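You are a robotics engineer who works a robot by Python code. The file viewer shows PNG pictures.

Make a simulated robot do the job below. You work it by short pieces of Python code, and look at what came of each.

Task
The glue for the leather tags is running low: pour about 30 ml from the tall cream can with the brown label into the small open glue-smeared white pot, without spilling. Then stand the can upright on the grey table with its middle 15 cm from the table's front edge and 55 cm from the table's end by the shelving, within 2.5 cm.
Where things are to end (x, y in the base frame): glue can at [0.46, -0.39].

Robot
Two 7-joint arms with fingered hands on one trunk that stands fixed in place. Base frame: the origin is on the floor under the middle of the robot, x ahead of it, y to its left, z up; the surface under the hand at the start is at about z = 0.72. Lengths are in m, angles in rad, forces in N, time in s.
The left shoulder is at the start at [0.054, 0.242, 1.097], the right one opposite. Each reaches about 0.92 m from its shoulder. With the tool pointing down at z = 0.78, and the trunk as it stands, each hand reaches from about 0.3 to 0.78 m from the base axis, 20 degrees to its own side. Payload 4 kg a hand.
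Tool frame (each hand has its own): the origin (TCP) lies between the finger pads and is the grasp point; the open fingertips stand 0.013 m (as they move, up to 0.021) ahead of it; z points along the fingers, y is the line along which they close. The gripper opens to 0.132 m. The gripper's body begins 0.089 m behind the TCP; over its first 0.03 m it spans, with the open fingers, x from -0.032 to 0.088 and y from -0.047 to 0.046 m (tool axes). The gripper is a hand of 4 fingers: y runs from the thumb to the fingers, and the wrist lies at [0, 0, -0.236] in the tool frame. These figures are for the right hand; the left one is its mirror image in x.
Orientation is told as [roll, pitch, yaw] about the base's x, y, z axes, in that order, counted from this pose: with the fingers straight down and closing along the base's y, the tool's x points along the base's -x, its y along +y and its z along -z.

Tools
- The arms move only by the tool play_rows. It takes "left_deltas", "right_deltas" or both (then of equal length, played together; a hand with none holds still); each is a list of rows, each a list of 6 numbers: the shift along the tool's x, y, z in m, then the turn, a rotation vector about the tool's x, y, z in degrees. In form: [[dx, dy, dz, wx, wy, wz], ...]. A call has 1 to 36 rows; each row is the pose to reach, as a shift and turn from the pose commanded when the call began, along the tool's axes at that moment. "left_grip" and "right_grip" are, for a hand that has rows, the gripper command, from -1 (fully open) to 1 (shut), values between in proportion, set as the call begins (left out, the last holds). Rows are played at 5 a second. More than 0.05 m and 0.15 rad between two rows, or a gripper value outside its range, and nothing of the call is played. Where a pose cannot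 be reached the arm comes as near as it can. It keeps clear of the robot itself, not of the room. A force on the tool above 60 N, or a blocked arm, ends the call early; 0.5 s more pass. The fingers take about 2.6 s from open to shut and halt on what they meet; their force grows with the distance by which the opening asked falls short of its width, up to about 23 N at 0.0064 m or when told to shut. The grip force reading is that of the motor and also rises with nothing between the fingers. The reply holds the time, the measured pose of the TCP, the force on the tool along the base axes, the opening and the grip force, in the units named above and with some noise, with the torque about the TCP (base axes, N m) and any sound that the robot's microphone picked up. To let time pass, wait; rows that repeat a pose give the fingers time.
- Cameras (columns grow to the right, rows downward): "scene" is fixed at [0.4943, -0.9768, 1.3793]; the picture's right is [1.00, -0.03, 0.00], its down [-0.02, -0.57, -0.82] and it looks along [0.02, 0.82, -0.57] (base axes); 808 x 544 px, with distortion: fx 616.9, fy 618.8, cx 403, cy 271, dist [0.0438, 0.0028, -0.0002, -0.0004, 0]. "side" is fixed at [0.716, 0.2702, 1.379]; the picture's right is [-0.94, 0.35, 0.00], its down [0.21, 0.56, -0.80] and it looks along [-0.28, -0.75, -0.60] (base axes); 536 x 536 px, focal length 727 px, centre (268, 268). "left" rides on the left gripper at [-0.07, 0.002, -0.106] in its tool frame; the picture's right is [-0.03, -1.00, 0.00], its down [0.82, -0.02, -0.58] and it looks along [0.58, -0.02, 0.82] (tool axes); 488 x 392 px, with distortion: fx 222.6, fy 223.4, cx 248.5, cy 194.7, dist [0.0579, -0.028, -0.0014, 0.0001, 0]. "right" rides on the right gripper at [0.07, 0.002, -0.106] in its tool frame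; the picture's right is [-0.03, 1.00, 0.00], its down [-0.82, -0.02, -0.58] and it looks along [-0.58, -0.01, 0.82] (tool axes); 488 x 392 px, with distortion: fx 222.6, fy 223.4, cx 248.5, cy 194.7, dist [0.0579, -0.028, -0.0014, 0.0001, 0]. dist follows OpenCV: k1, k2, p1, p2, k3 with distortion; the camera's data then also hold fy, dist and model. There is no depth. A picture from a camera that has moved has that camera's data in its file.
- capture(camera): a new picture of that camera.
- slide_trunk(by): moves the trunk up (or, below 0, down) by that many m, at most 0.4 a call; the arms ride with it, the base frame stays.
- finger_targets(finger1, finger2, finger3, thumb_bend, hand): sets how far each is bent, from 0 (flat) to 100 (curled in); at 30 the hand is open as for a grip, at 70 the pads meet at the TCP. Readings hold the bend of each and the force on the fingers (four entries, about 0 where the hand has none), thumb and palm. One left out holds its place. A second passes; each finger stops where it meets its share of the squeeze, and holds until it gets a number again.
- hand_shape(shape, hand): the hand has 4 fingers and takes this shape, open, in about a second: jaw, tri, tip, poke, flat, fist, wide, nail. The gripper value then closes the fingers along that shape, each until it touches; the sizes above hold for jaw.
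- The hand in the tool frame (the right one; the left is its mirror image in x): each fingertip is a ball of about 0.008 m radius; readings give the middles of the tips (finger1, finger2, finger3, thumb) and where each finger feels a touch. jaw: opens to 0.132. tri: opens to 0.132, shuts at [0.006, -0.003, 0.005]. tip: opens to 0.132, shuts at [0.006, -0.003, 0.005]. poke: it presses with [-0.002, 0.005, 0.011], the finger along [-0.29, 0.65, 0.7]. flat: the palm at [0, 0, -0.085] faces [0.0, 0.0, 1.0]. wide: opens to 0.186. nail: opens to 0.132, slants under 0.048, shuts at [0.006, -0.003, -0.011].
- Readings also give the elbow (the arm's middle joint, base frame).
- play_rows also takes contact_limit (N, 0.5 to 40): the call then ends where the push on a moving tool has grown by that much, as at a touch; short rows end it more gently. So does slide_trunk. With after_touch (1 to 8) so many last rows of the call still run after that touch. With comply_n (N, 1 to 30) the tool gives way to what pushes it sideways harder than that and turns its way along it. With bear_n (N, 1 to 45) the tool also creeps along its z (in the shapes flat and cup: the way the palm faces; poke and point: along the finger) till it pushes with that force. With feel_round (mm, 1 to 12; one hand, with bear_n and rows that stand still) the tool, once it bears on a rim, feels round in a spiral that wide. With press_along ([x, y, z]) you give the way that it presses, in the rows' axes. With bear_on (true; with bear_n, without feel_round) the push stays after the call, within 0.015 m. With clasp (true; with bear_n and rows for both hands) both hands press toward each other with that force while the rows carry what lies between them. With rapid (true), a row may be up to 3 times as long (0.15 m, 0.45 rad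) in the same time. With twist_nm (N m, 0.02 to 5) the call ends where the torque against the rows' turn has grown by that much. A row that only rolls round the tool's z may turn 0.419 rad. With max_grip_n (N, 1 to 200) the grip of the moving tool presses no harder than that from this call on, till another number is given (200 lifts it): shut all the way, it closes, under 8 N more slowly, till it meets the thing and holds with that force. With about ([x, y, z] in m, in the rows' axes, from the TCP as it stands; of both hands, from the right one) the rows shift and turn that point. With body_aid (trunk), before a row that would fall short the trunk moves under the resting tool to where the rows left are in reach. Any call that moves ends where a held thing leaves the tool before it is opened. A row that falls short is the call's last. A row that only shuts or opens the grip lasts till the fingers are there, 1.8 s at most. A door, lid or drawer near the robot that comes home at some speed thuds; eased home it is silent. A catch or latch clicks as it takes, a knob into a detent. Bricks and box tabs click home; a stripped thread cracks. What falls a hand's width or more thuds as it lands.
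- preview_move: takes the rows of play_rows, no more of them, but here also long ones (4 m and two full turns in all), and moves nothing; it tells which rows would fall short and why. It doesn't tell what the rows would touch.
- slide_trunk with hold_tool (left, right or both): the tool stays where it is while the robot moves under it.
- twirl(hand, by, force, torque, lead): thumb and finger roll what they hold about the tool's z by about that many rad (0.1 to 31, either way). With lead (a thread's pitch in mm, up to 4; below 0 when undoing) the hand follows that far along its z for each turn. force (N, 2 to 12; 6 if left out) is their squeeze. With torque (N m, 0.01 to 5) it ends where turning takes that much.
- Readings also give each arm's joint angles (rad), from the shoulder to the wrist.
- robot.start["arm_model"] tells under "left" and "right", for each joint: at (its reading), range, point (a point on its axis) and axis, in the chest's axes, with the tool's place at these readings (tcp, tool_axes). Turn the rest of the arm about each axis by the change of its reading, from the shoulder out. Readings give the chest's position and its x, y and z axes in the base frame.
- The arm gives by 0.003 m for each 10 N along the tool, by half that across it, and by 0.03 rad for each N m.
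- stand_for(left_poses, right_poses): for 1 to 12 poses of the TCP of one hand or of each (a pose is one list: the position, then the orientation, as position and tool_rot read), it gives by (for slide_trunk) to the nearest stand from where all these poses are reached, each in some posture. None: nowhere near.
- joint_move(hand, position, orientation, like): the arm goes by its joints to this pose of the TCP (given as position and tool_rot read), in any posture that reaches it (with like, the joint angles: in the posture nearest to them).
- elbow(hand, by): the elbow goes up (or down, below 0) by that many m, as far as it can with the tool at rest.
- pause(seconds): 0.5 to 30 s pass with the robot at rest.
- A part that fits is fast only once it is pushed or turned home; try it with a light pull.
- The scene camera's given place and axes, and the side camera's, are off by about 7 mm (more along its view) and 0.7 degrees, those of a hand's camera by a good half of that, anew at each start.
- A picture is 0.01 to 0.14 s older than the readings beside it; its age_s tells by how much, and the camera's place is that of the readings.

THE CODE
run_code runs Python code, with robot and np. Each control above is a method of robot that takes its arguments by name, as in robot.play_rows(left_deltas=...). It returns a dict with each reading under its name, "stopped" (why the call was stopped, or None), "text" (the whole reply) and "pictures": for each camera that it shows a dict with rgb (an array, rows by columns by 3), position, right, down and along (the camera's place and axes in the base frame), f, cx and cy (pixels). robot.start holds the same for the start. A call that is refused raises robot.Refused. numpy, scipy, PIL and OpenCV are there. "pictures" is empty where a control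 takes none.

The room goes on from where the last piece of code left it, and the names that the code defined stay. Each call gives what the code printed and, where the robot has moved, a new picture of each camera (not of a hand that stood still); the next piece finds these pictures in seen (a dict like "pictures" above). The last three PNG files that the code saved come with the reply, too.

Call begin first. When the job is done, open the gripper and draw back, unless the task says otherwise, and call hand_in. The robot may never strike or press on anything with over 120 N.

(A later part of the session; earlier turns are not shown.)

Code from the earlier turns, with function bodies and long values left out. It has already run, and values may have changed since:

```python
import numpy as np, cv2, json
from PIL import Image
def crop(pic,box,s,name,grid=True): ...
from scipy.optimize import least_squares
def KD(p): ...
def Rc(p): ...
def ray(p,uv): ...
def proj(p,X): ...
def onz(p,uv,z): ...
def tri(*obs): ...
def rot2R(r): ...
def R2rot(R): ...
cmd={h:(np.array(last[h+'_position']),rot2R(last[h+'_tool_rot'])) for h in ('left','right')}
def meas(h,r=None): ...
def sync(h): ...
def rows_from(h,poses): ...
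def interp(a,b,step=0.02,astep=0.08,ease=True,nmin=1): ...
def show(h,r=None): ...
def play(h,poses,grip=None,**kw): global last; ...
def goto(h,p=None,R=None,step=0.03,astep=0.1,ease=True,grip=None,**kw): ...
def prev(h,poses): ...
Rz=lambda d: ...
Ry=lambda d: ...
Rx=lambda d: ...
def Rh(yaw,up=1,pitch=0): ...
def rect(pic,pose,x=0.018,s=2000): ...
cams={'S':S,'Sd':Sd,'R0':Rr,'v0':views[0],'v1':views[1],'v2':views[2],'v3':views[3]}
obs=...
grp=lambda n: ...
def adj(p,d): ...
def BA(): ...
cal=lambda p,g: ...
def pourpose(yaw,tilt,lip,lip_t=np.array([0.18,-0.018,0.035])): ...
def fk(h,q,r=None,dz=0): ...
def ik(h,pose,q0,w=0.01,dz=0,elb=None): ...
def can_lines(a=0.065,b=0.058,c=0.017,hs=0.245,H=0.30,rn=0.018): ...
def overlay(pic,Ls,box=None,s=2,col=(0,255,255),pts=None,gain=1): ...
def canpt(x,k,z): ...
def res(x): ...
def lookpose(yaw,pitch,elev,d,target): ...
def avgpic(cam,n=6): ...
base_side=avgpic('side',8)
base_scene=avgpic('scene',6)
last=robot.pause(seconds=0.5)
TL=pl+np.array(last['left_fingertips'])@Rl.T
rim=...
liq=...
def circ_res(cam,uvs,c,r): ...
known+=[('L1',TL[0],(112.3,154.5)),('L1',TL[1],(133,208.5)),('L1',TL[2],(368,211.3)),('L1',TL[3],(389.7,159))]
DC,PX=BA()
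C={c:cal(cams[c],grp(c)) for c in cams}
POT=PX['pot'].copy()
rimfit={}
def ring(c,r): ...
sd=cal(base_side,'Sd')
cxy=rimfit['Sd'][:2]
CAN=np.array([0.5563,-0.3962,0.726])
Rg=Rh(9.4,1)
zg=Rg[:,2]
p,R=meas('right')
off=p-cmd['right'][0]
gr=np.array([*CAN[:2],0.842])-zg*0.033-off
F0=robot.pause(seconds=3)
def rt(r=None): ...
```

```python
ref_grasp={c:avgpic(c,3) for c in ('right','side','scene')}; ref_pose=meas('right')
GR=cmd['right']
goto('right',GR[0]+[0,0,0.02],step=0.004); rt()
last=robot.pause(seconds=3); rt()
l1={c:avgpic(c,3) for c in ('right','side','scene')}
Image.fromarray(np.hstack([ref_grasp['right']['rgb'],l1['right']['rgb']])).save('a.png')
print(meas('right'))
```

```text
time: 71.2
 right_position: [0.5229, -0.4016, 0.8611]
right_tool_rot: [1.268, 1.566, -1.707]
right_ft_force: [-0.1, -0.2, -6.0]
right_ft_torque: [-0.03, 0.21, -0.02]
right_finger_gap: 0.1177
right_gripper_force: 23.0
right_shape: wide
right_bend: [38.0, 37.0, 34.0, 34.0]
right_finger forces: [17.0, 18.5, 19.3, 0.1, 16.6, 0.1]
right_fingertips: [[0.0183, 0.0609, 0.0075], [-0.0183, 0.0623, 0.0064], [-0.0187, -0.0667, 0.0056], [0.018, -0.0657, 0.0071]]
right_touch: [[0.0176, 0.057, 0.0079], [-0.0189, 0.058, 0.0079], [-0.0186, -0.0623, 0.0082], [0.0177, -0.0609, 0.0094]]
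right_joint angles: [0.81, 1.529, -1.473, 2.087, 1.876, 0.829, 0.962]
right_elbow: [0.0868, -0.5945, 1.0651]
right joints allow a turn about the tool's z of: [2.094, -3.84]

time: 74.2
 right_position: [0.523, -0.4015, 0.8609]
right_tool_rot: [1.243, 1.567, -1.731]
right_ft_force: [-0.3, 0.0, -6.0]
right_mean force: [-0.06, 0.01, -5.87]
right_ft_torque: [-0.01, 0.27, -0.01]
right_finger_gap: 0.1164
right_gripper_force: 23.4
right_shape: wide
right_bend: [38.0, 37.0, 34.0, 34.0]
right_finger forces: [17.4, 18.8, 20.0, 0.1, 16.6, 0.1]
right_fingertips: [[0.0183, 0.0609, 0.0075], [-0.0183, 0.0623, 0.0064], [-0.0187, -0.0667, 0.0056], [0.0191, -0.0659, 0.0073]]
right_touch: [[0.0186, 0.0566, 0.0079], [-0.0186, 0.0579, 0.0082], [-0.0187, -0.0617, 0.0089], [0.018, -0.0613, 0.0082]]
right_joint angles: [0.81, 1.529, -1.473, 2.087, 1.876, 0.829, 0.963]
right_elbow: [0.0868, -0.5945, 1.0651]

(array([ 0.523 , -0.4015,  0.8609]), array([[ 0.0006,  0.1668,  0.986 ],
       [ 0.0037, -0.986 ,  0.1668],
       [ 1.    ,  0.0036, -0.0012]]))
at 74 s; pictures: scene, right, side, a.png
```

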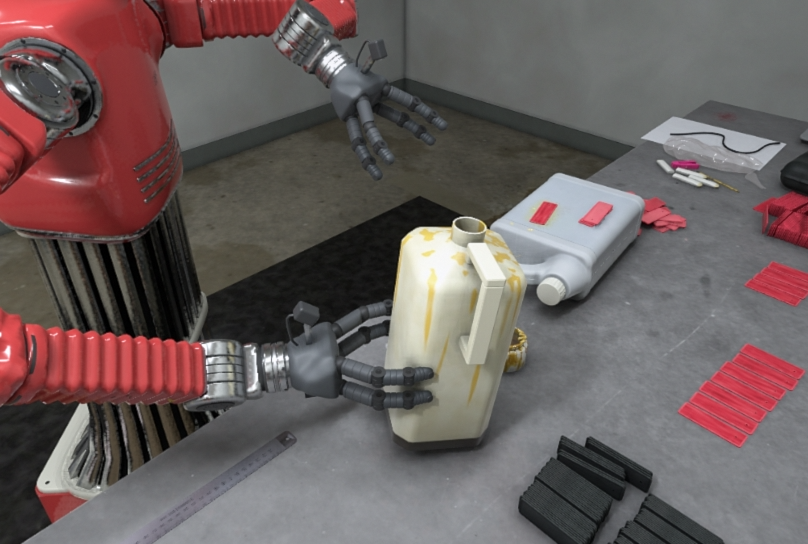

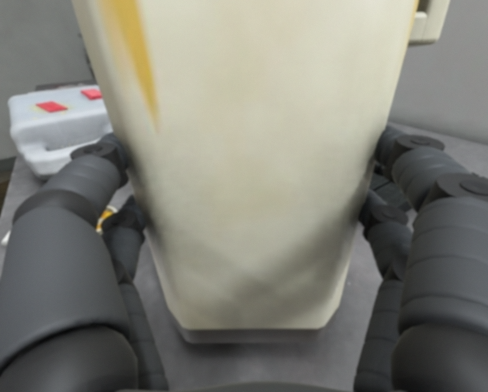

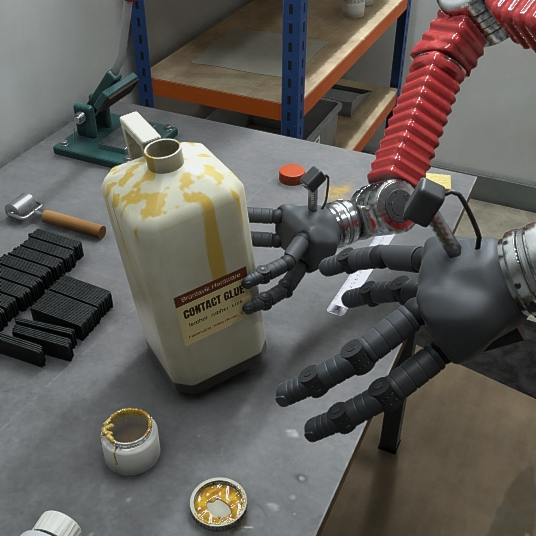

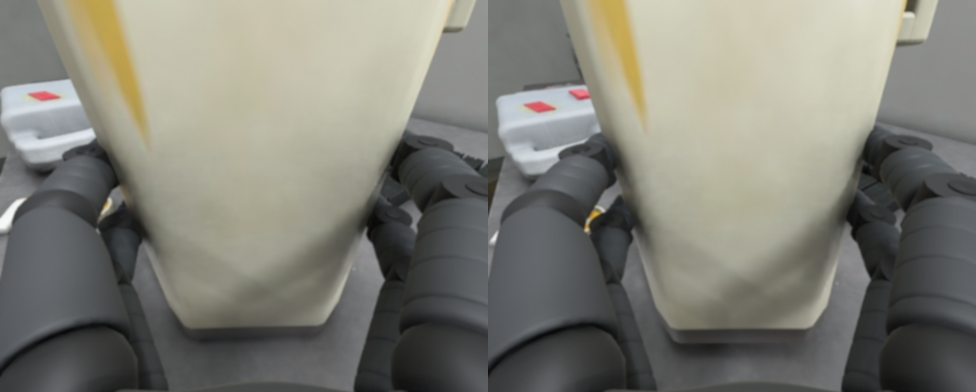

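```python
goto('right',GR[0]+[0.003,0,0.004],step=0.003,contact_limit=18); show('right')
play('right',[cmd['right']]*5,grip=1,max_grip_n=8); rt()
```

```text
right t 76.3 stop None
   position [0.5252, -0.4026, 0.8467];   tool_rot [3.031, 1.556, 0.058];   ft_force [-3.3, -1.0, 2.5];   ft_torque [0.17, -0.23, 0.0];   finger_gap 0.1164;   gripper_force 22.9;   bend [37.0, 37.0, 34.0, 34.0];   finger forces [19.1, 17.6, 19.3, 0.0, 17.3, 0.1];   joint angles [0.791, 1.489, -1.482, 2.04, 1.836, 0.86, 0.99];   elbow [0.0937, -0.5897, 1.0538];
time: 77.8
 right_position: [0.5246, -0.4021, 0.8441]
right_tool_rot: [3.004, 1.562, 0.032]
right_ft_force: [-0.6, -0.7, -1.1]
right_mean force: [-2.01, -0.75, 1.12]
right_ft_torque: [0.12, -0.09, 0.03]
right_finger_gap: 0.1202
right_gripper_force: 7.8
right_shape: wide
right_bend: [37.0, 37.0, 34.0, 33.0]
right_finger forces: [5.6, 5.6, 7.1, 0.0, 4.0, 0.0]
right_fingertips: [[0.0182, 0.0619, 0.0069], [-0.0182, 0.063, 0.007], [-0.0182, -0.0677, 0.0066], [0.0182, -0.0675, 0.0069]]
right_touch: [[0.0178, 0.0563, 0.0071], [-0.0183, 0.0561, 0.0091], [-0.0184, -0.062, 0.0075], [0.0196, -0.0621, 0.008]]
right_joint angles: [0.791, 1.489, -1.482, 2.04, 1.838, 0.857, 0.988]
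right_elbow: [0.0937, -0.5945, 1.0492]
right joints allow a turn about the tool's z of: [1.92, -3.84]
at 78 s; pictures: scene, right, side
```

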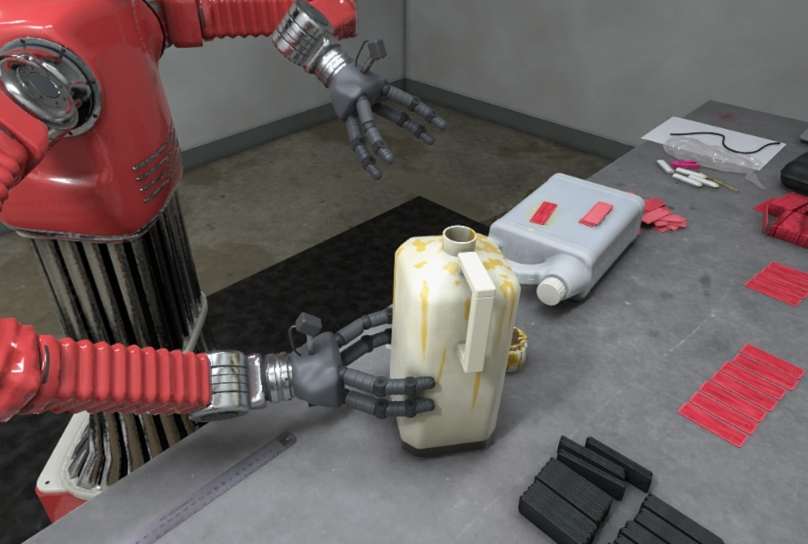

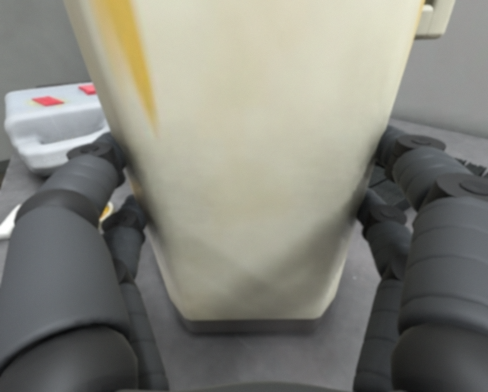

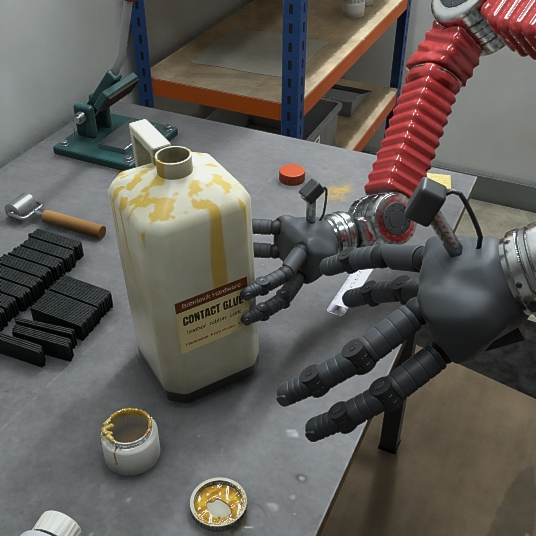

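```python
play('right',[cmd['right']]*6,grip=1,max_grip_n=2); show('right')
play('right',[cmd['right']]*6,grip=-0.7); show('right')
last=robot.pause(seconds=1)
now={c:avgpic(c,3) for c in ('right','side','scene')}
def spout_edges(pic,guess,g):
    pass
crop(now['scene'],(420,210,500,290),6,'t1.png');crop(now['side'],(135,120,215,200),6,'t2.png')
crop(now['scene'],(385,400,505,480),4,'t3.png');crop(now['side'],(130,340,270,420),3,'t4.png')
ims=[np.array(Image.open(f't{i}.png')) for i in range(1,5)]
Image.fromarray(np.hstack(ims[:2])).save('a.png')
crop(now['right'],(150,280,360,360),5,'b.png')
```

```text
right t 79.4 stop None
   position [0.5277, -0.403, 0.8442];   tool_rot [2.6, 1.564, -0.374];   ft_force [-0.5, -1.0, -1.4];   ft_torque [0.01, 0.02, 0.01];   finger_gap 0.1192;   gripper_force 1.9;   bend [36.0, 36.0, 33.0, 33.0];   finger forces [0.8, 0.6, 0.9, 0.0, 0.4, 0.1];   joint angles [0.792, 1.489, -1.48, 2.04, 1.843, 0.852, 0.983];   elbow [0.0921, -0.5886, 1.0478];
right t 82.0 stop None
   position [0.5279, -0.4028, 0.8442];   tool_rot [2.454, 1.562, -0.518];   ft_force [-0.9, -0.5, 0.1];   ft_torque [0.01, 0.0, 0.0];   finger_gap 0.1587;   gripper_force 0.1;   bend [18.0, 18.0, 18.0, 12.0];   finger forces [0.0, 0.0, 0.1, 0.0, 0.0, 0.0];   joint angles [0.791, 1.489, -1.48, 2.04, 1.843, 0.852, 0.981];   elbow [0.0909, -0.5919, 1.0498];
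at 83 s; pictures: scene, right, side, t4.png, a.png, b.png
```

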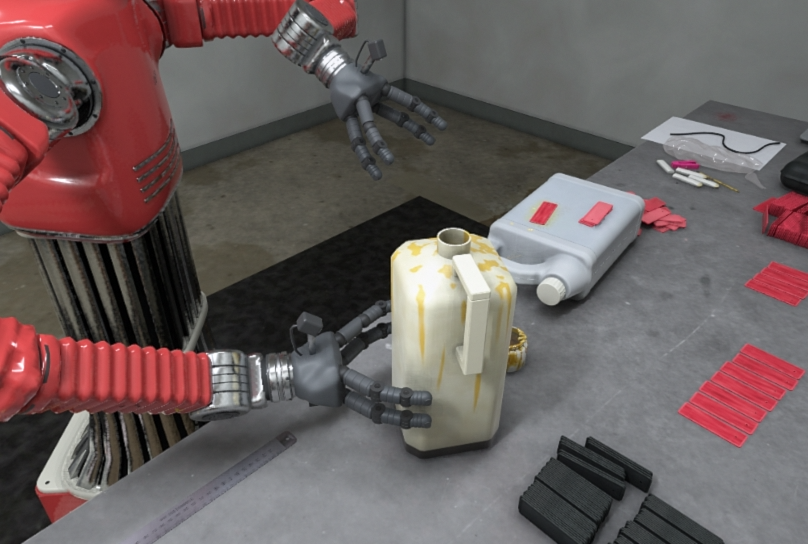

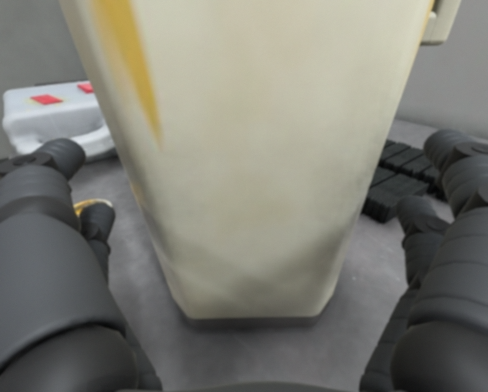

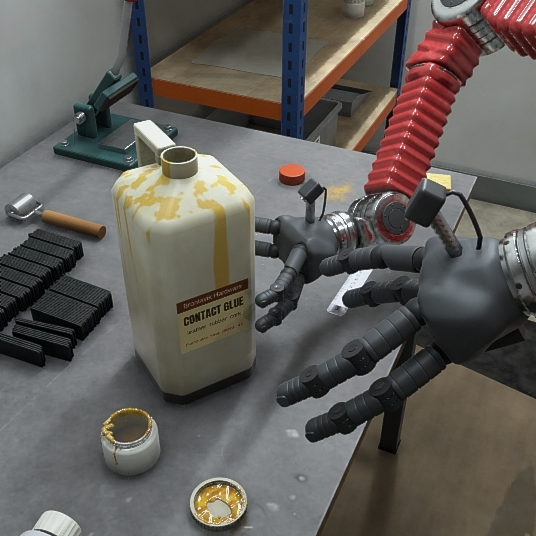

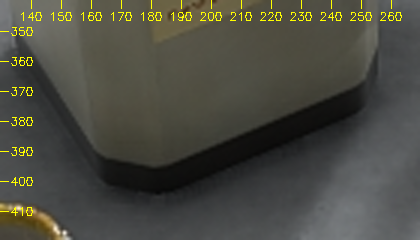

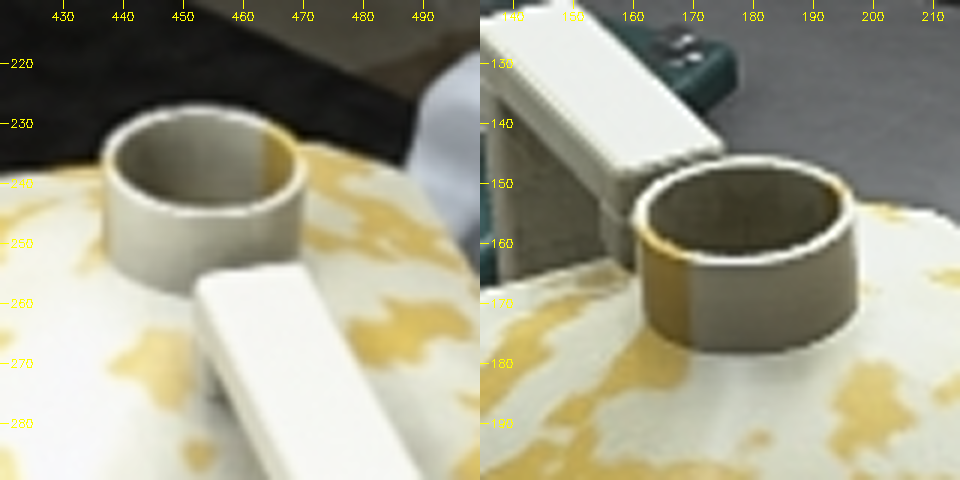

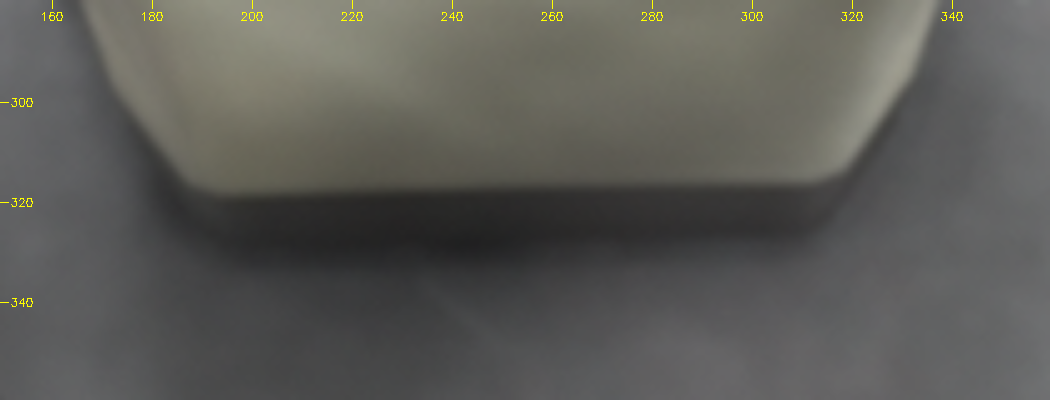

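```python
sp=tri((cal(now['scene'],'S'),(453.4,236)),(cal(now['side'],'Sd'),(178.7,154.4)))[0]
sp0=tri((C['S'],obs['spout']['S']),(C['Sd'],obs['spout']['Sd']))[0]
print(sp,sp0,sp-sp0)
CAN=np.array([0.5563,-0.3962,0.726])+np.r_[(sp-sp0)[:2],0]
p,R=meas('right'); print('can in tool',(CAN-p)@R)
def grasp_at(d,force,zh=0.842):
    p,R=meas('right'); off=p-cmd['right'][0]
    tgt=np.array([*CAN[:2],zh])-zg*d-off+Rg[:,1]*(-0.002)
    goto('right',tgt,Rg,step=0.006,contact_limit=3)
    play('right',[cmd['right']]*10,grip=1,max_grip_n=force)
    p,R=meas('right'); print('can in tool',(CAN-p)@R); rt()
play('right',[cmd['right']]*3,grip=-0.9)
grasp_at(0.02,5)
```

```text
[ 0.571  -0.3925  1.0197] [ 0.5563 -0.3947  1.0196] [0.0147 0.0023 0.0001]
can in tool [-0.1186 -0.0022  0.0431]
can in tool [-0.1165  0.0031  0.0212]
time: 90.5
 right_position: [0.5495, -0.3942, 0.8425]
right_tool_rot: [1.49, 1.568, -1.48]
right_ft_force: [-1.2, -0.3, -1.4]
right_mean force: [-0.38, 0.08, 0.06]
right_ft_torque: [0.05, -0.02, 0.09]
right_finger_gap: 0.1261
right_gripper_force: 4.6
right_shape: wide
right_bend: [31.0, 31.0, 33.0, 32.0]
right_finger forces: [5.0, 3.8, 5.4, 0.0, 4.0, 0.0]
right_fingertips: [[0.0184, 0.0716, 0.0062], [-0.0179, 0.0709, 0.0058], [-0.0184, -0.0676, 0.0052], [0.0187, -0.0686, 0.0061]]
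right_touch: [[0.0178, 0.0653, -0.0035], [-0.018, 0.0654, -0.0033], [-0.0181, -0.0627, 0.0026], [0.0189, -0.0616, 0.0]]
right_joint angles: [0.812, 1.435, -1.452, 2.0, 1.888, 0.806, 0.946]
right_elbow: [0.1049, -0.5866, 1.0408]
right joints allow a turn about the tool's z of: [2.094, -3.84]
at 90 s; pictures: scene, right, side
```

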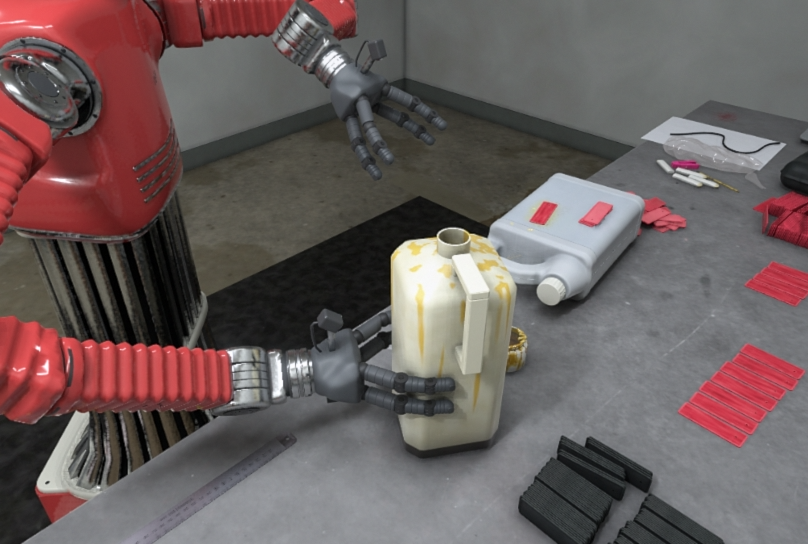

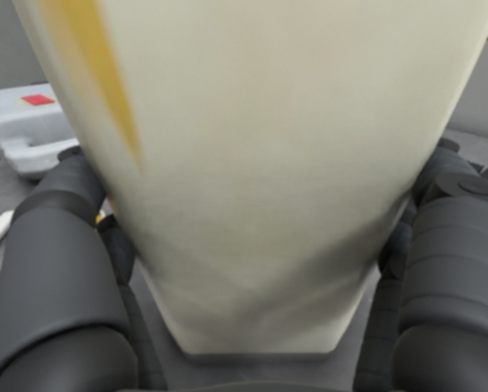

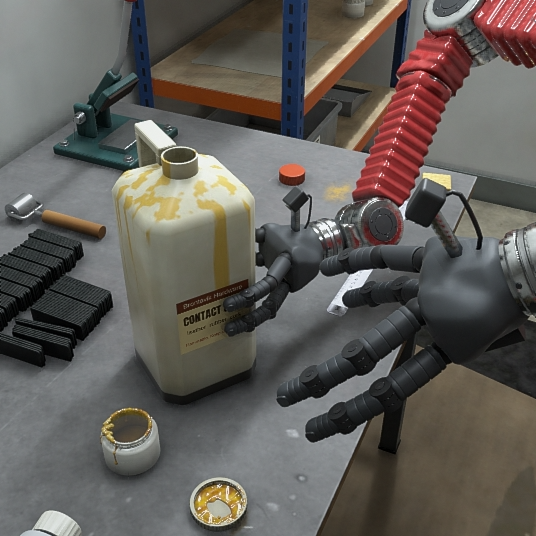

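```python
def grasp_at(d,force,zh=0.842,lat=-0.0005):
    p,R=meas('right'); off=p-cmd['right'][0]
    tgt=np.array([*CAN[:2],zh])-zg*d-off+Rg[:,1]*lat
    goto('right',tgt,Rg,step=0.006,contact_limit=3)
    play('right',[cmd['right']]*10,grip=1,max_grip_n=force)
    p,R=meas('right'); print('can in tool',(CAN-p)@R); rt()
play('right',[cmd['right']]*4,grip=-0.9)
grasp_at(0.010,5)
```

```text
can in tool [-0.1147 -0.0001  0.0112]
time: 97.4
 right_position: [0.5599, -0.3956, 0.8407]
right_tool_rot: [1.471, 1.568, -1.499]
right_ft_force: [-1.4, 0.3, 0.1]
right_mean force: [-0.71, 0.23, 0.15]
right_ft_torque: [0.09, -0.01, 0.01]
right_finger_gap: 0.1274
right_gripper_force: 4.8
right_shape: wide
right_bend: [32.0, 33.0, 30.0, 31.0]
right_finger forces: [6.3, 6.3, 10.9, 0.0, 2.3, 0.0]
right_fingertips: [[0.0187, 0.0712, 0.0065], [-0.018, 0.067, 0.0052], [-0.0172, -0.0736, 0.0054], [0.0198, -0.0769, 0.0042]]
right_touch: [[0.0174, 0.0552, -0.0327], [-0.0182, 0.0612, -0.0009], [-0.0178, -0.0578, -0.0381], [0.018, -0.056, -0.0414]]
right_joint angles: [0.82, 1.414, -1.442, 1.972, 1.895, 0.785, 0.948]
right_elbow: [0.1113, -0.5866, 1.0367]
right joints allow a turn about the tool's z of: [2.094, -3.84]
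at 97 s; pictures: scene, right, side
```

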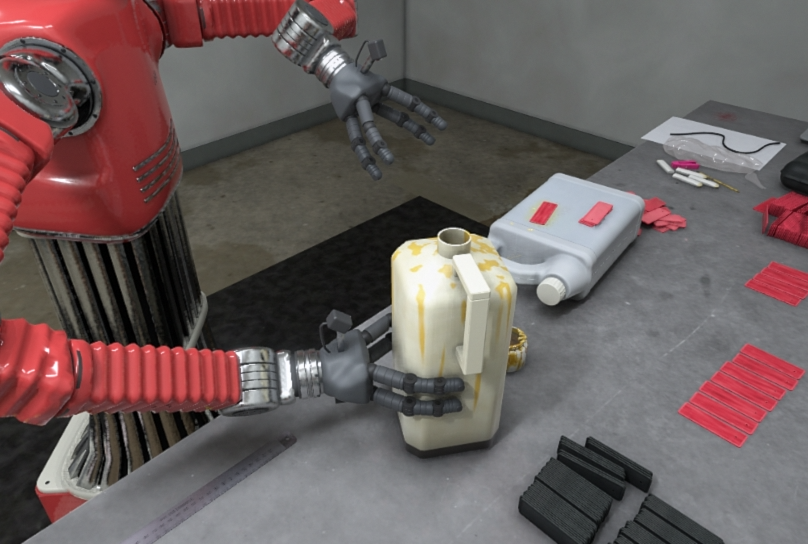

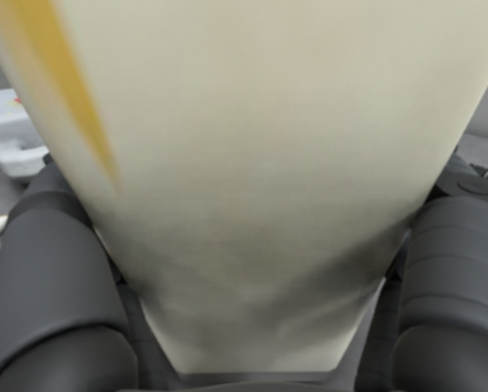

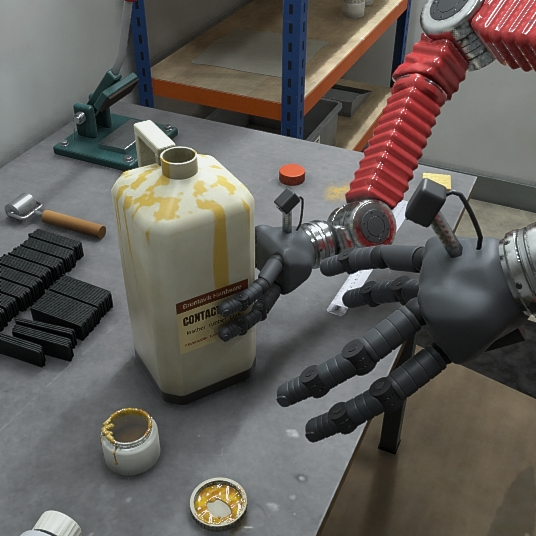

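```python
play('right',[cmd['right']]*4,grip=-0.7)
grasp_at(0.013,6,lat=-0.001)
play('right',[cmd['right']]*6,grip=1,max_grip_n=14); rt()
play('right',[cmd['right']]*8,grip=1,max_grip_n=200); rt()
last=robot.pause(seconds=2); rt()
```

```text
can in tool [-0.1164  0.0003  0.0124]
time: 103.5
 right_position: [0.5587, -0.3952, 0.8424]
right_tool_rot: [1.485, 1.566, -1.488]
right_ft_force: [-2.0, -0.1, -0.5]
right_mean force: [-0.36, -1.0, 0.01]
right_ft_torque: [0.05, 0.0, -0.05]
right_finger_gap: 0.1277
right_gripper_force: 6.0
right_shape: wide
right_bend: [32.0, 32.0, 31.0, 32.0]
right_finger forces: [5.3, 5.4, 7.6, 0.0, 2.4, 0.1]
right_fingertips: [[0.0189, 0.0694, 0.0061], [-0.0182, 0.07, 0.0059], [-0.0184, -0.072, 0.0045], [0.0192, -0.0729, 0.0048]]
right_touch: [[0.0175, 0.0557, -0.0323], [-0.0182, 0.0561, -0.0322], [-0.0184, -0.0571, -0.0353], [0.0187, -0.0564, -0.0359]]
right_joint angles: [0.819, 1.417, -1.442, 1.979, 1.897, 0.791, 0.942]
right_elbow: [0.1103, -0.5835, 1.0351]
right joints allow a turn about the tool's z of: [2.094, -3.84]

time: 104.8
 right_position: [0.5578, -0.3952, 0.8409]
right_tool_rot: [1.297, 1.566, -1.675]
right_ft_force: [-0.6, 0.3, -0.3]
right_mean force: [-1.17, -0.15, 0.18]
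right_ft_torque: [0.05, -0.03, 0.02]
right_finger_gap: 0.1279
right_gripper_force: 14.5
right_shape: wide
right_bend: [33.0, 33.0, 32.0, 32.0]
right_finger forces: [14.6, 17.0, 19.3, 0.0, 12.8, 0.0]
right_fingertips: [[0.018, 0.0696, 0.0069], [-0.0181, 0.0684, 0.0066], [-0.0182, -0.0709, 0.006], [0.0195, -0.0702, 0.0063]]
right_touch: [[0.0186, 0.0639, -0.0045], [-0.0183, 0.0623, -0.007], [-0.0185, -0.065, -0.0075], [0.02, -0.0651, -0.0079]]
right_joint angles: [0.819, 1.419, -1.442, 1.981, 1.897, 0.791, 0.944]
right_elbow: [0.1103, -0.5835, 1.0351]
right joints allow a turn about the tool's z of: [2.094, -3.84]

time: 106.5
 right_position: [0.558, -0.3952, 0.8409]
right_tool_rot: [1.058, 1.568, -1.916]
right_ft_force: [-1.5, 1.2, -0.2]
right_mean force: [-1.19, 0.57, 0.07]
right_ft_torque: [0.07, 0.03, 0.02]
right_finger_gap: 0.1256
right_gripper_force: 23.0
right_shape: wide
right_bend: [34.0, 34.0, 33.0, 33.0]
right_finger forces: [24.2, 26.4, 29.7, 0.0, 21.5, 0.1]
right_fingertips: [[0.0186, 0.0678, 0.0074], [-0.0187, 0.0668, 0.0074], [-0.018, -0.0702, 0.0054], [0.0187, -0.0698, 0.0051]]
right_touch: [[0.0184, 0.0624, -0.002], [-0.0193, 0.0622, -0.0039], [-0.0182, -0.0648, -0.0039], [0.0199, -0.0645, -0.007]]
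right_joint angles: [0.819, 1.419, -1.442, 1.981, 1.899, 0.789, 0.941]
right_elbow: [0.1103, -0.5835, 1.0351]
right joints allow a turn about the tool's z of: [2.094, -3.84]

time: 108.5
 right_position: [0.558, -0.3953, 0.8408]
right_tool_rot: [0.975, 1.568, -1.996]
right_ft_force: [-1.4, 0.5, 0.4]
right_mean force: [-0.87, 0.35, 0.21]
right_ft_torque: [0.07, 0.04, -0.02]
right_finger_gap: 0.1256
right_gripper_force: 22.8
right_shape: wide
right_bend: [34.0, 34.0, 33.0, 33.0]
right_finger forces: [24.3, 26.4, 29.7, 0.1, 21.5, 0.0]
right_fingertips: [[0.0186, 0.0678, 0.0074], [-0.0187, 0.0668, 0.0074], [-0.018, -0.0702, 0.0054], [0.0187, -0.0698, 0.0051]]
right_touch: [[0.0183, 0.0634, -0.0021], [-0.0181, 0.062, -0.0044], [-0.0181, -0.0645, -0.005], [0.0189, -0.0652, -0.0077]]
right_joint angles: [0.819, 1.419, -1.442, 1.981, 1.899, 0.789, 0.941]
right_elbow: [0.1103, -0.5835, 1.0351]
at 109 s; pictures: scene, right, side
```

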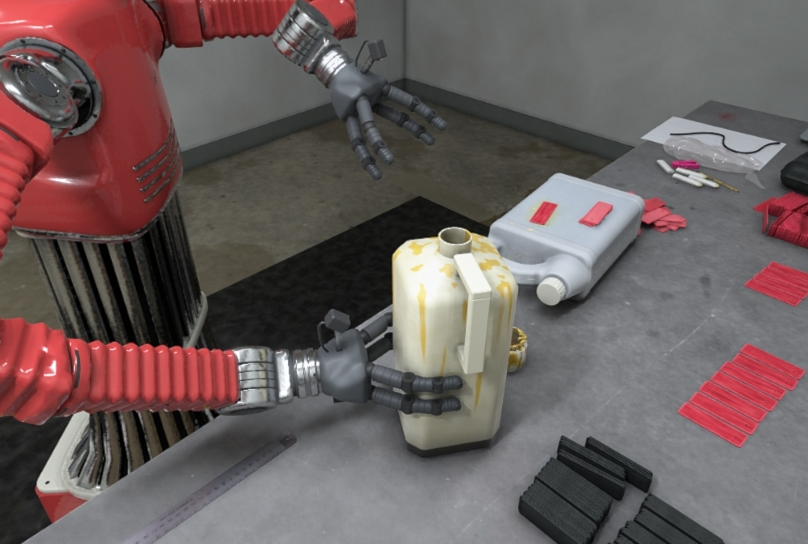

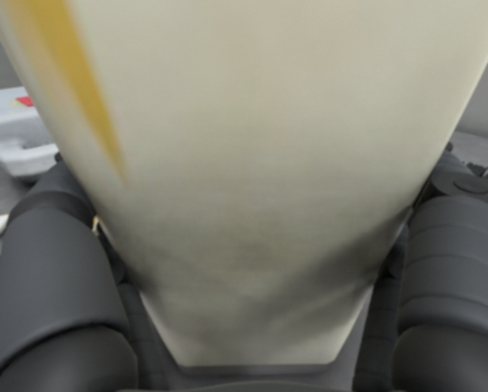

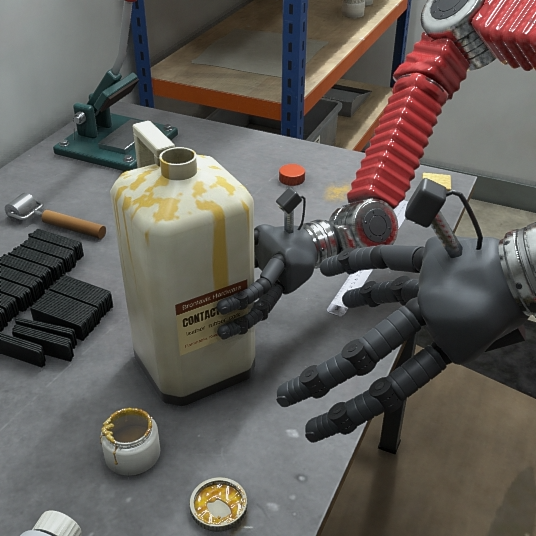

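```python
ref_grasp={c:avgpic(c,3) for c in ('right','side','scene')}; ref_pose=meas('right')
GR=cmd['right']
goto('right',GR[0]+[0,0,0.015],step=0.003); rt()
a1=avgpic('right',3)
last=robot.pause(seconds=6); rt()
a2=avgpic('right',3)
Image.fromarray(np.hstack([ref_grasp['right']['rgb'],a1['rgb'],a2['rgb']])).save('a.png')
def edgey(pic,x0=215,x1=295,y0=330,y1=385):
    g=pic['rgb'][y0:y1,x0:x1].astype(float).mean(2).mean(1); d=-np.diff(g); i=d.argmax(); w=np.clip(d[max(i-3,0):i+4],0,None)
    return y0+0.5+(w*np.arange(max(i-3,0),max(i-3,0)+len(w))).sum()/w.sum()
def edgex(pic,y,x0,x1):
    g=pic['rgb'][y-3:y+4,x0:x1].astype(float).mean(0); g=g[:,0]-g[:,2]; d=np.abs(np.diff(g)); i=d.argmax(); w=d[max(i-3,0):i+4]
    return x0+0.5+(w*np.arange(max(i-3,0),max(i-3,0)+len(w))).sum()/w.sum()
def slip(pic): return np.round([edgey(pic),edgex(pic,20,70,110),edgex(pic,120,105,135)],2)
for k in (ref_grasp['right'],a1,a2): print(slip(k))
```

```text
time: 110.3
 right_position: [0.5579, -0.3955, 0.8565]
right_tool_rot: [-2.157, 1.57, 1.152]
right_ft_force: [0.6, -0.4, -5.5]
right_ft_torque: [0.0, 0.09, 0.0]
right_finger_gap: 0.1256
right_gripper_force: 23.3
right_shape: wide
right_bend: [34.0, 34.0, 33.0, 33.0]
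right_finger forces: [24.4, 26.7, 29.6, 0.0, 21.4, 0.0]
right_fingertips: [[0.0186, 0.0678, 0.0074], [-0.0187, 0.0668, 0.0074], [-0.018, -0.0702, 0.0054], [0.0187, -0.0698, 0.0051]]
right_touch: [[0.0179, 0.0623, -0.0023], [-0.0184, 0.062, -0.0042], [-0.0182, -0.0656, -0.004], [0.0189, -0.0649, -0.0067]]
right_joint angles: [0.831, 1.445, -1.424, 2.012, 1.929, 0.771, 0.927]
right_elbow: [0.1038, -0.5894, 1.0449]
right joints allow a turn about the tool's z of: [2.094, -3.84]

time: 116.3
 right_position: [0.5579, -0.3955, 0.8561]
right_tool_rot: [-2.108, 1.569, 1.199]
right_ft_force: [0.3, -0.2, -4.9]
right_mean force: [-0.05, -0.08, -5.95]
right_ft_torque: [-0.03, 0.12, -0.01]
right_finger_gap: 0.1256
right_gripper_force: 23.0
right_shape: wide
right_bend: [33.0, 34.0, 33.0, 33.0]
right_finger forces: [24.8, 26.8, 30.2, 0.0, 21.1, 0.1]
right_fingertips: [[0.0186, 0.0678, 0.0074], [-0.0176, 0.067, 0.0074], [-0.018, -0.0702, 0.0054], [0.0187, -0.0698, 0.0051]]
right_touch: [[0.018, 0.063, -0.0022], [-0.0177, 0.0627, -0.0042], [-0.018, -0.0641, -0.0041], [0.0199, -0.0638, -0.0068]]
right_joint angles: [0.829, 1.445, -1.424, 2.012, 1.929, 0.773, 0.929]
right_elbow: [0.1038, -0.5894, 1.0449]

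[364.19  71.94 109.6 ]
[375.22  72.97 111.23]
[365.1   72.99 111.26]
at 116 s; pictures: scene, right, side, a.png
```

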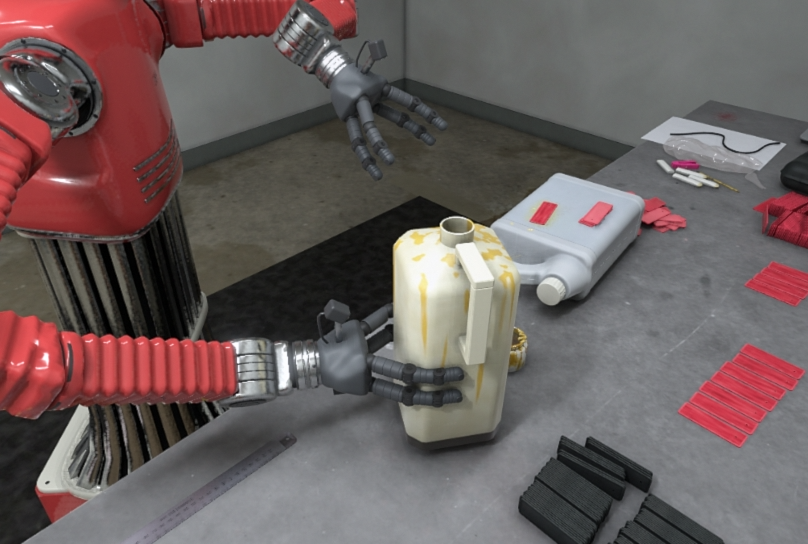

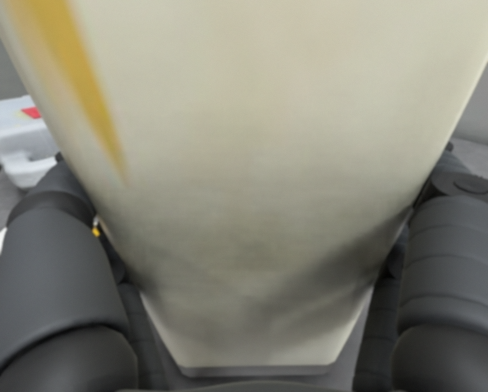

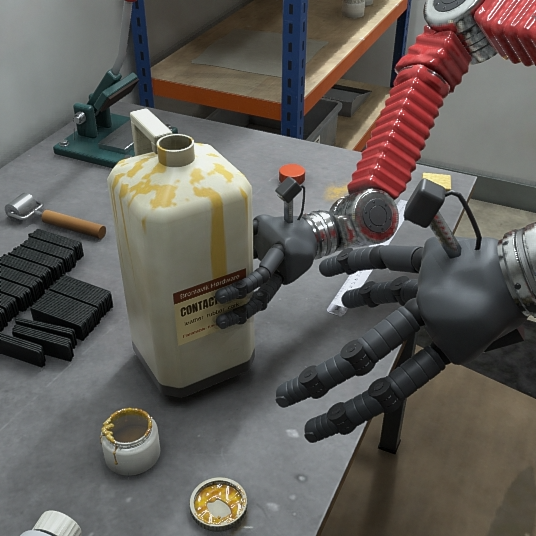

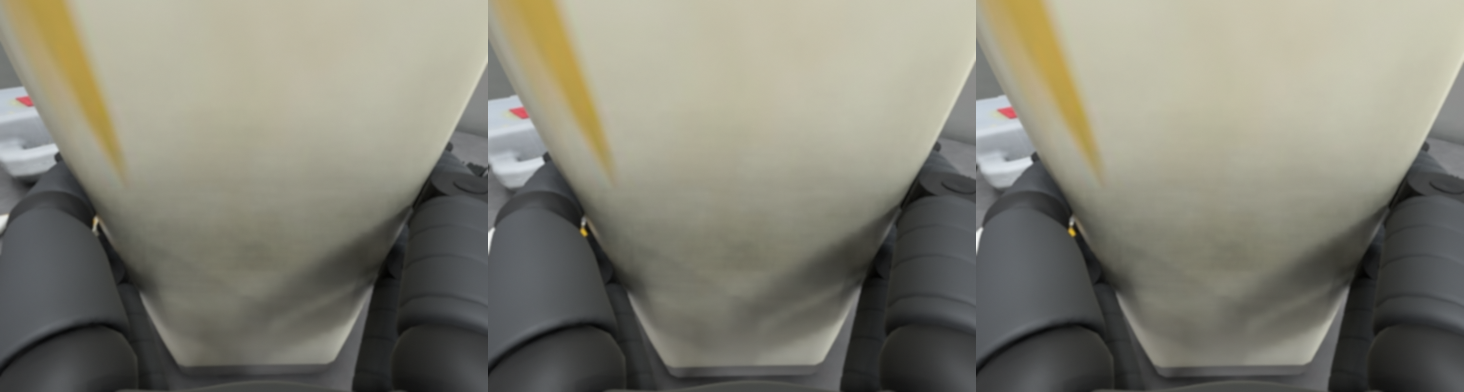

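```python
Sx=cal(base_scene,'S'); Sdx=cal(base_side,'Sd')
for uv in [(560,436),(557,458),(519,500),(585,540),(588,437),(652,475)]: print(uv,onz(Sx,uv,0.745))
print(tri((Sx,(561,436)),(Sdx,(43,347))),tri((Sx,(550,290)),(Sdx,(55,535))))
p,R=ref_pose
sp=tri((cal(ref_grasp['scene'],'S'),(455.4,235.7)),(cal(ref_grasp['side'],'Sd'),(177,155)))[0]
SPT=(sp-p)@R; print('spout in tool',SPT)
LIP=SPT+[0,-0.0175,0]
PY=-22
def pp(tilt,h,back=0.006,side=0.0,yaw=None):
    yaw=PY if yaw is None else yaw
    R0_=Rh(yaw,1); d=-R0_[:,1]
    R=R0_@Rz(-tilt); lip=POT+[0,0,h]-d*back+R0_[:,2]*side
    return (lip-R@LIP,R)
def lowest(pose):
    p,R=pose
    P=np.array([[-0.116,-0.065,0.017],[0.131,-0.065,0.017],[-0.028,-0.082,0],[0.028,-0.082,0],[-0.116,0.065,0.017]])
    return np.round((p+P@R.T)[:,2]-0.726,3)
for t,h in ((70,0.15),(80,0.09),(85,0.066),(90,0.046),(93,0.036),(96,0.03),(100,0.025)): print(t,pp(t,h)[0],lowest(pp(t,h)))
P1=(np.array([0.558,-0.40,0.90]),Rg); P2=(np.array([0.585,-0.44,0.90]),Rh(PY,1))
seq=[P1,P2,pp(70,0.16),pp(85,0.066),pp(96,0.03),pp(106,0.025)]
print(prev('right',seq))
q=np.array(last['right_joint angles']); a=cmd['right']
for b in seq:
    for ps in interp(a,b,0.05,0.2,False): q,e,ea,pts=ik('right',ps,q,w=0.03)
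    print(np.round(q,2),round(e,4),pts[3],pts[5]); a=b
```

```text
(560, 436) [ 0.7193 -0.4468  0.745 ]
(557, 458) [ 0.7073 -0.4809  0.745 ]
(519, 500) [ 0.6485 -0.5391  0.745 ]
(585, 540) [ 0.7123 -0.5898  0.745 ]
(588, 437) [ 0.7553 -0.449   0.745 ]
(652, 475) [ 0.817  -0.5075  0.745 ]
(array([ 0.7341, -0.451 ,  0.7506]), [array([11.8, -0.4]), array([12.4,  0.2])]) (array([ 0.7669, -0.1686,  0.7715]), [array([ 0.8, -0. ]), array([ 1.4, -0.2])])
spout in tool [ 0.1789 -0.0004  0.0152]
70 [ 0.5957 -0.4384  0.8752] [0.048 0.133 0.063 0.082 0.171]
80 [ 0.5938 -0.4431  0.8462] [0.036 0.079 0.035 0.044 0.164]
85 [ 0.5936 -0.4436  0.8378] [0.037 0.058 0.028 0.033 0.166]
90 [ 0.5939 -0.4427  0.8335] [0.042 0.042 0.025 0.025 0.172]
93 [ 0.5944 -0.4417  0.8328] [0.048 0.035 0.026 0.023 0.178]
96 [ 0.595  -0.4401  0.8361] [0.058 0.032 0.031 0.026 0.187]
100 [ 0.5961 -0.4373  0.8433] [0.073 0.031 0.041 0.032 0.201]
every row is in reach
right fingertips at the last pose, as now bent (base frame): [[0.618, -0.401, 0.921], [0.606, -0.433, 0.931], [0.59, -0.468, 0.799], [0.603, -0.435, 0.789]]
[ 0.88  1.53 -1.38  2.12  2.06  0.71  0.84] 0.0 [ 0.0901 -0.5941  1.0681] [ 0.3249 -0.4387  0.8999]
[ 0.94  1.29 -1.34  2.13  2.59  1.29  0.32] 0.0 [ 0.1522 -0.573   1.0132] [ 0.3659 -0.3516  0.8999]
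[ 1.07  1.25 -1.51  2.07  2.58  1.31 -0.84] 0.0 [ 0.1692 -0.5681  1.0155] [ 0.3765 -0.35    0.8851]
[ 1.04  1.2  -1.59  1.97  2.49  1.32 -0.99] 0.0 [ 0.1773 -0.5608  1.0002] [ 0.3744 -0.3552  0.8378]
[ 1.06  1.19 -1.62  1.97  2.5   1.33 -1.18] 0.0 [ 0.1819 -0.559   1.0001] [ 0.3758 -0.3517  0.836 ]
[ 1.12  1.2  -1.62  2.02  2.55  1.34 -1.41] 0.0 [ 0.1841 -0.5609  1.0097] [ 0.3792 -0.3434  0.8611]
at 116 s; pictures: scene, side
```

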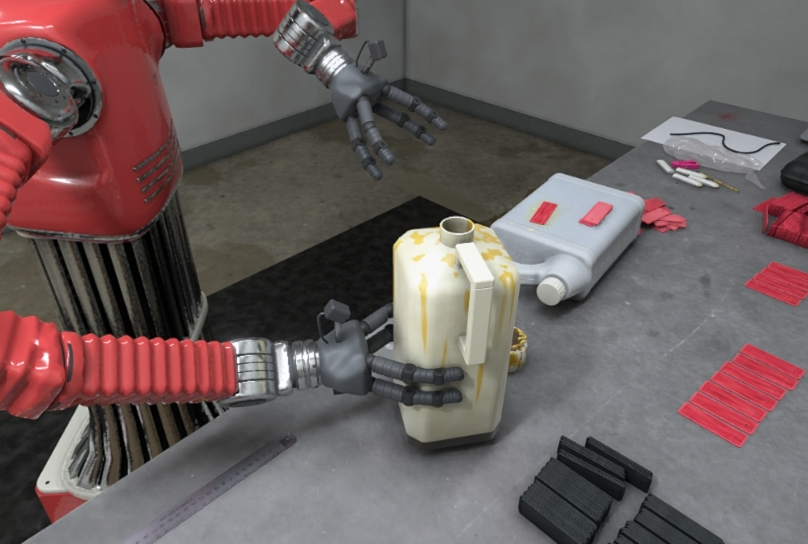

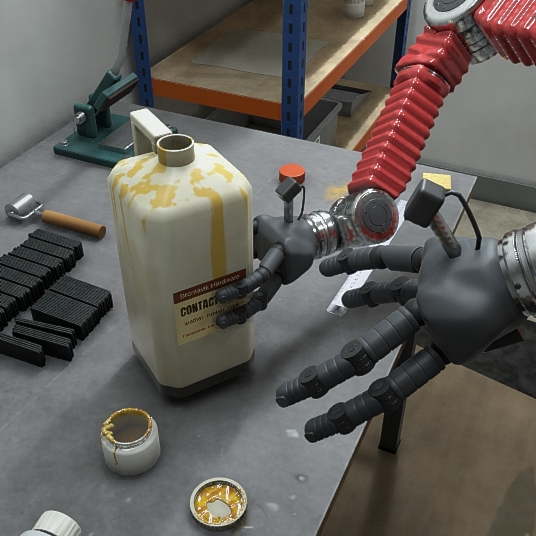

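```python
def st(tag=''):
    r=last; print(tag,'t',r['time'],r['stopped'],'pos',r['right_position'],'F',r.get('right_mean force',r['right_ft_force']),'T',r['right_ft_torque'],'gap',r['right_finger_gap'],r['right_finger forces'],'q',r['right_joint angles'])
goto('right',*P1,step=0.01); st()
goto('right',*P2,step=0.01,astep=0.04); st(); print(slip(avgpic('right',2)))
goto('right',np.array([0.59,-0.44,0.90]),Rh(PY,1)@Rz(-40),step=0.01,astep=0.04); st(); print(slip(avgpic('right',2)))
if abs(last['right_finger_gap']-0.1256)<0.002:
    goto('right',*pp(70,0.16),step=0.01,astep=0.03); st(); print(slip(avgpic('right',2)))
    last=robot.pause(seconds=4); st(); print(slip(avgpic('right',2)))
```

```text
t 118.0 None pos [0.5574, -0.4006, 0.8993] F [0.1, -0.2, -5.9] T [0.0, 0.11, -0.03] gap 0.1256 [25.1, 26.7, 30.6, 0.1, 20.9, 0.0] q [0.867, 1.522, -1.374, 2.089, 2.014, 0.707, 0.887]
 t 123.5 None pos [0.5863, -0.44, 0.9] F [-0.2, 0.2, -5.5] T [0.07, 0.08, 0.02] gap 0.1252 [24.2, 26.2, 30.2, 0.1, 20.0, 0.1] q [0.927, 1.286, -1.349, 2.105, 2.573, 1.271, 0.356]
[365.37  74.54 111.74]
 t 129.2 None pos [0.5913, -0.4391, 0.8992] F [-0.7, -0.3, -5.4] T [0.24, 0.04, -0.02] gap 0.1253 [23.1, 25.3, 32.2, 0.1, 20.2, 0.1] q [0.99, 1.278, -1.407, 2.094, 2.592, 1.281, -0.339]
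[365.28  75.4  112.2 ]
 t 135.0 None pos [0.5966, -0.4391, 0.8857] F [0.1, 0.8, -6.2] T [0.17, 0.08, 0.0] gap 0.1253 [22.7, 24.8, 33.1, 0.0, 20.1, 0.1] q [1.065, 1.251, -1.518, 2.054, 2.574, 1.297, -0.813]
[364.79  73.46 110.66]
 t 139.0 None pos [0.5967, -0.4391, 0.8858] F [0.0, 0.12, -5.79] T [0.2, 0.0, -0.01] gap 0.1253 [22.6, 24.6, 33.7, 0.0, 19.3, 0.0] q [1.065, 1.251, -1.518, 2.054, 2.574, 1.297, -0.813]
[364.78  74.27 111.33]
at 139 s; pictures: scene, right, side
```

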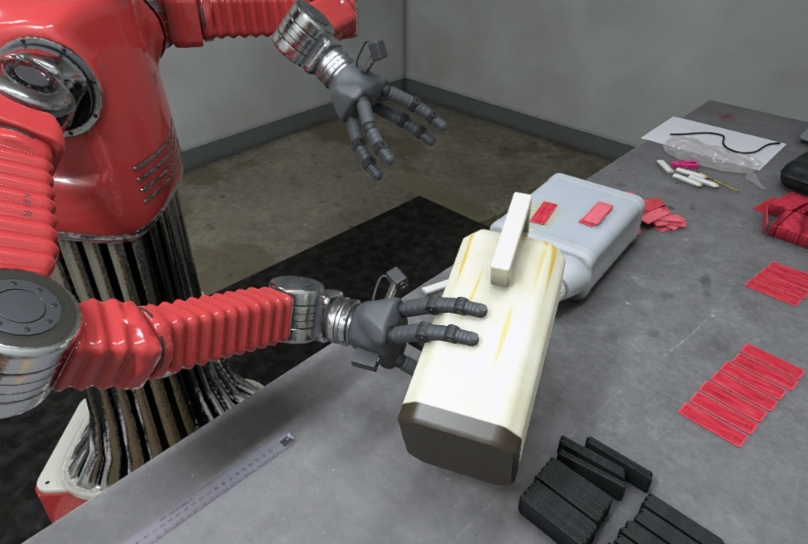

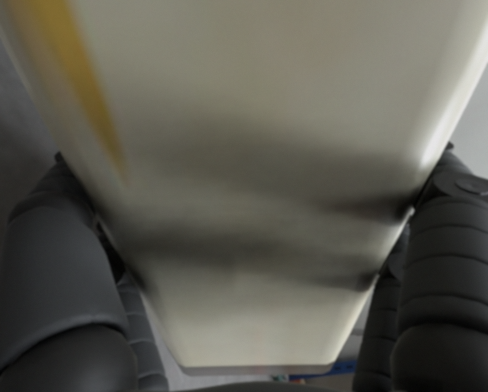

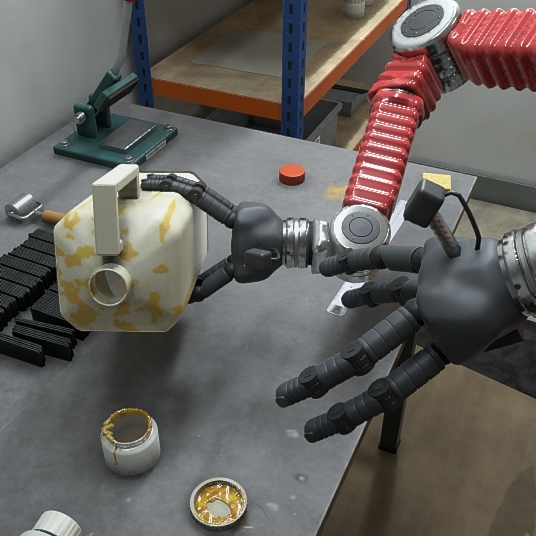

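```python
goto('right',*pp(78,0.11),step=0.008,astep=0.02); st()
goto('right',*pp(84,0.072),step=0.008,astep=0.02); st()
L2=lookpose(-36,15,43,0.275,POT)
T2=L2[0]+np.array(last['left_fingertips'])@L2[1].T; print(T2,proj(Sdx,T2))
pr,Rr_=meas('right'); print('right cam',pr+Rr_@[0.07,0,-0.106])
print(prev('left',[L2]))
L2a=(L2[0]-L2[1][:,2]*0.04+[0,0,0.03],L2[1])
goto('left',*L2a,step=0.02); show('left'); st()
```

```text
t 141.4 None pos [0.5943, -0.4414, 0.8604] F [-0.8, 0.4, -5.6] T [0.16, 0.03, -0.01] gap 0.1253 [22.5, 24.4, 33.7, 0.0, 19.2, 0.0] q [1.037, 1.227, -1.55, 2.002, 2.527, 1.299, -0.897]
 t 143.3 None pos [0.5938, -0.4433, 0.8409] F [-0.2, 0.4, -6.4] T [0.11, 0.07, -0.02] gap 0.1253 [22.4, 24.4, 33.7, 0.0, 19.2, 0.0] q [1.019, 1.204, -1.571, 1.958, 2.492, 1.304, -0.96]
[[ 0.633  -0.1567  0.8787]
 [ 0.6255 -0.1503  0.843 ]
 [ 0.5376 -0.2695  0.8436]
 [ 0.5455 -0.2752  0.8777]] [[191.5942 428.1611]
 [203.9723 457.1397]
 [251.0354 348.4181]
 [241.7066 322.6382]]
right cam [ 0.5219 -0.3388  0.8481]
left hand would fall short: row 1 (row 1: joint 5 at its end (1 is at the shoulder); short by 0.078 m and 0.157 rad; another posture of the arm reaches the last pose; with body_aid the robot looks for a place from which the rows are in reach)
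left fingertips at the last pose, as now bent (base frame): [[0.635, -0.157, 0.877], [0.627, -0.151, 0.842], [0.54, -0.271, 0.842], [0.548, -0.277, 0.877]]
left t 145.8 stop None
   position [0.5458, -0.1542, 0.9393];   tool_rot [-0.001, -1.166, -0.623];   ft_force [-0.3, -0.1, 0.0];   ft_torque [-0.01, -0.02, 0.01];   finger_gap 0.132;   gripper_force 0.0;   bend [30.0, 30.0, 30.0, 30.0];   finger forces [0.0, 0.1, 0.0, 0.1, 0.0, 0.0];   joint angles [1.703, 0.208, -1.773, 1.981, -2.857, 1.122, 0.01];   elbow [0.4051, 0.2876, 1.0939];
 t 145.8 None pos [0.5946, -0.4428, 0.841] F [0.3, -0.8, -5.5] T [0.09, 0.1, -0.04] gap 0.1253 [22.4, 24.4, 33.7, 0.1, 19.1, 0.1] q [1.018, 1.203, -1.573, 1.958, 2.491, 1.304, -0.965]
at 146 s; pictures: scene, right, left, side
```

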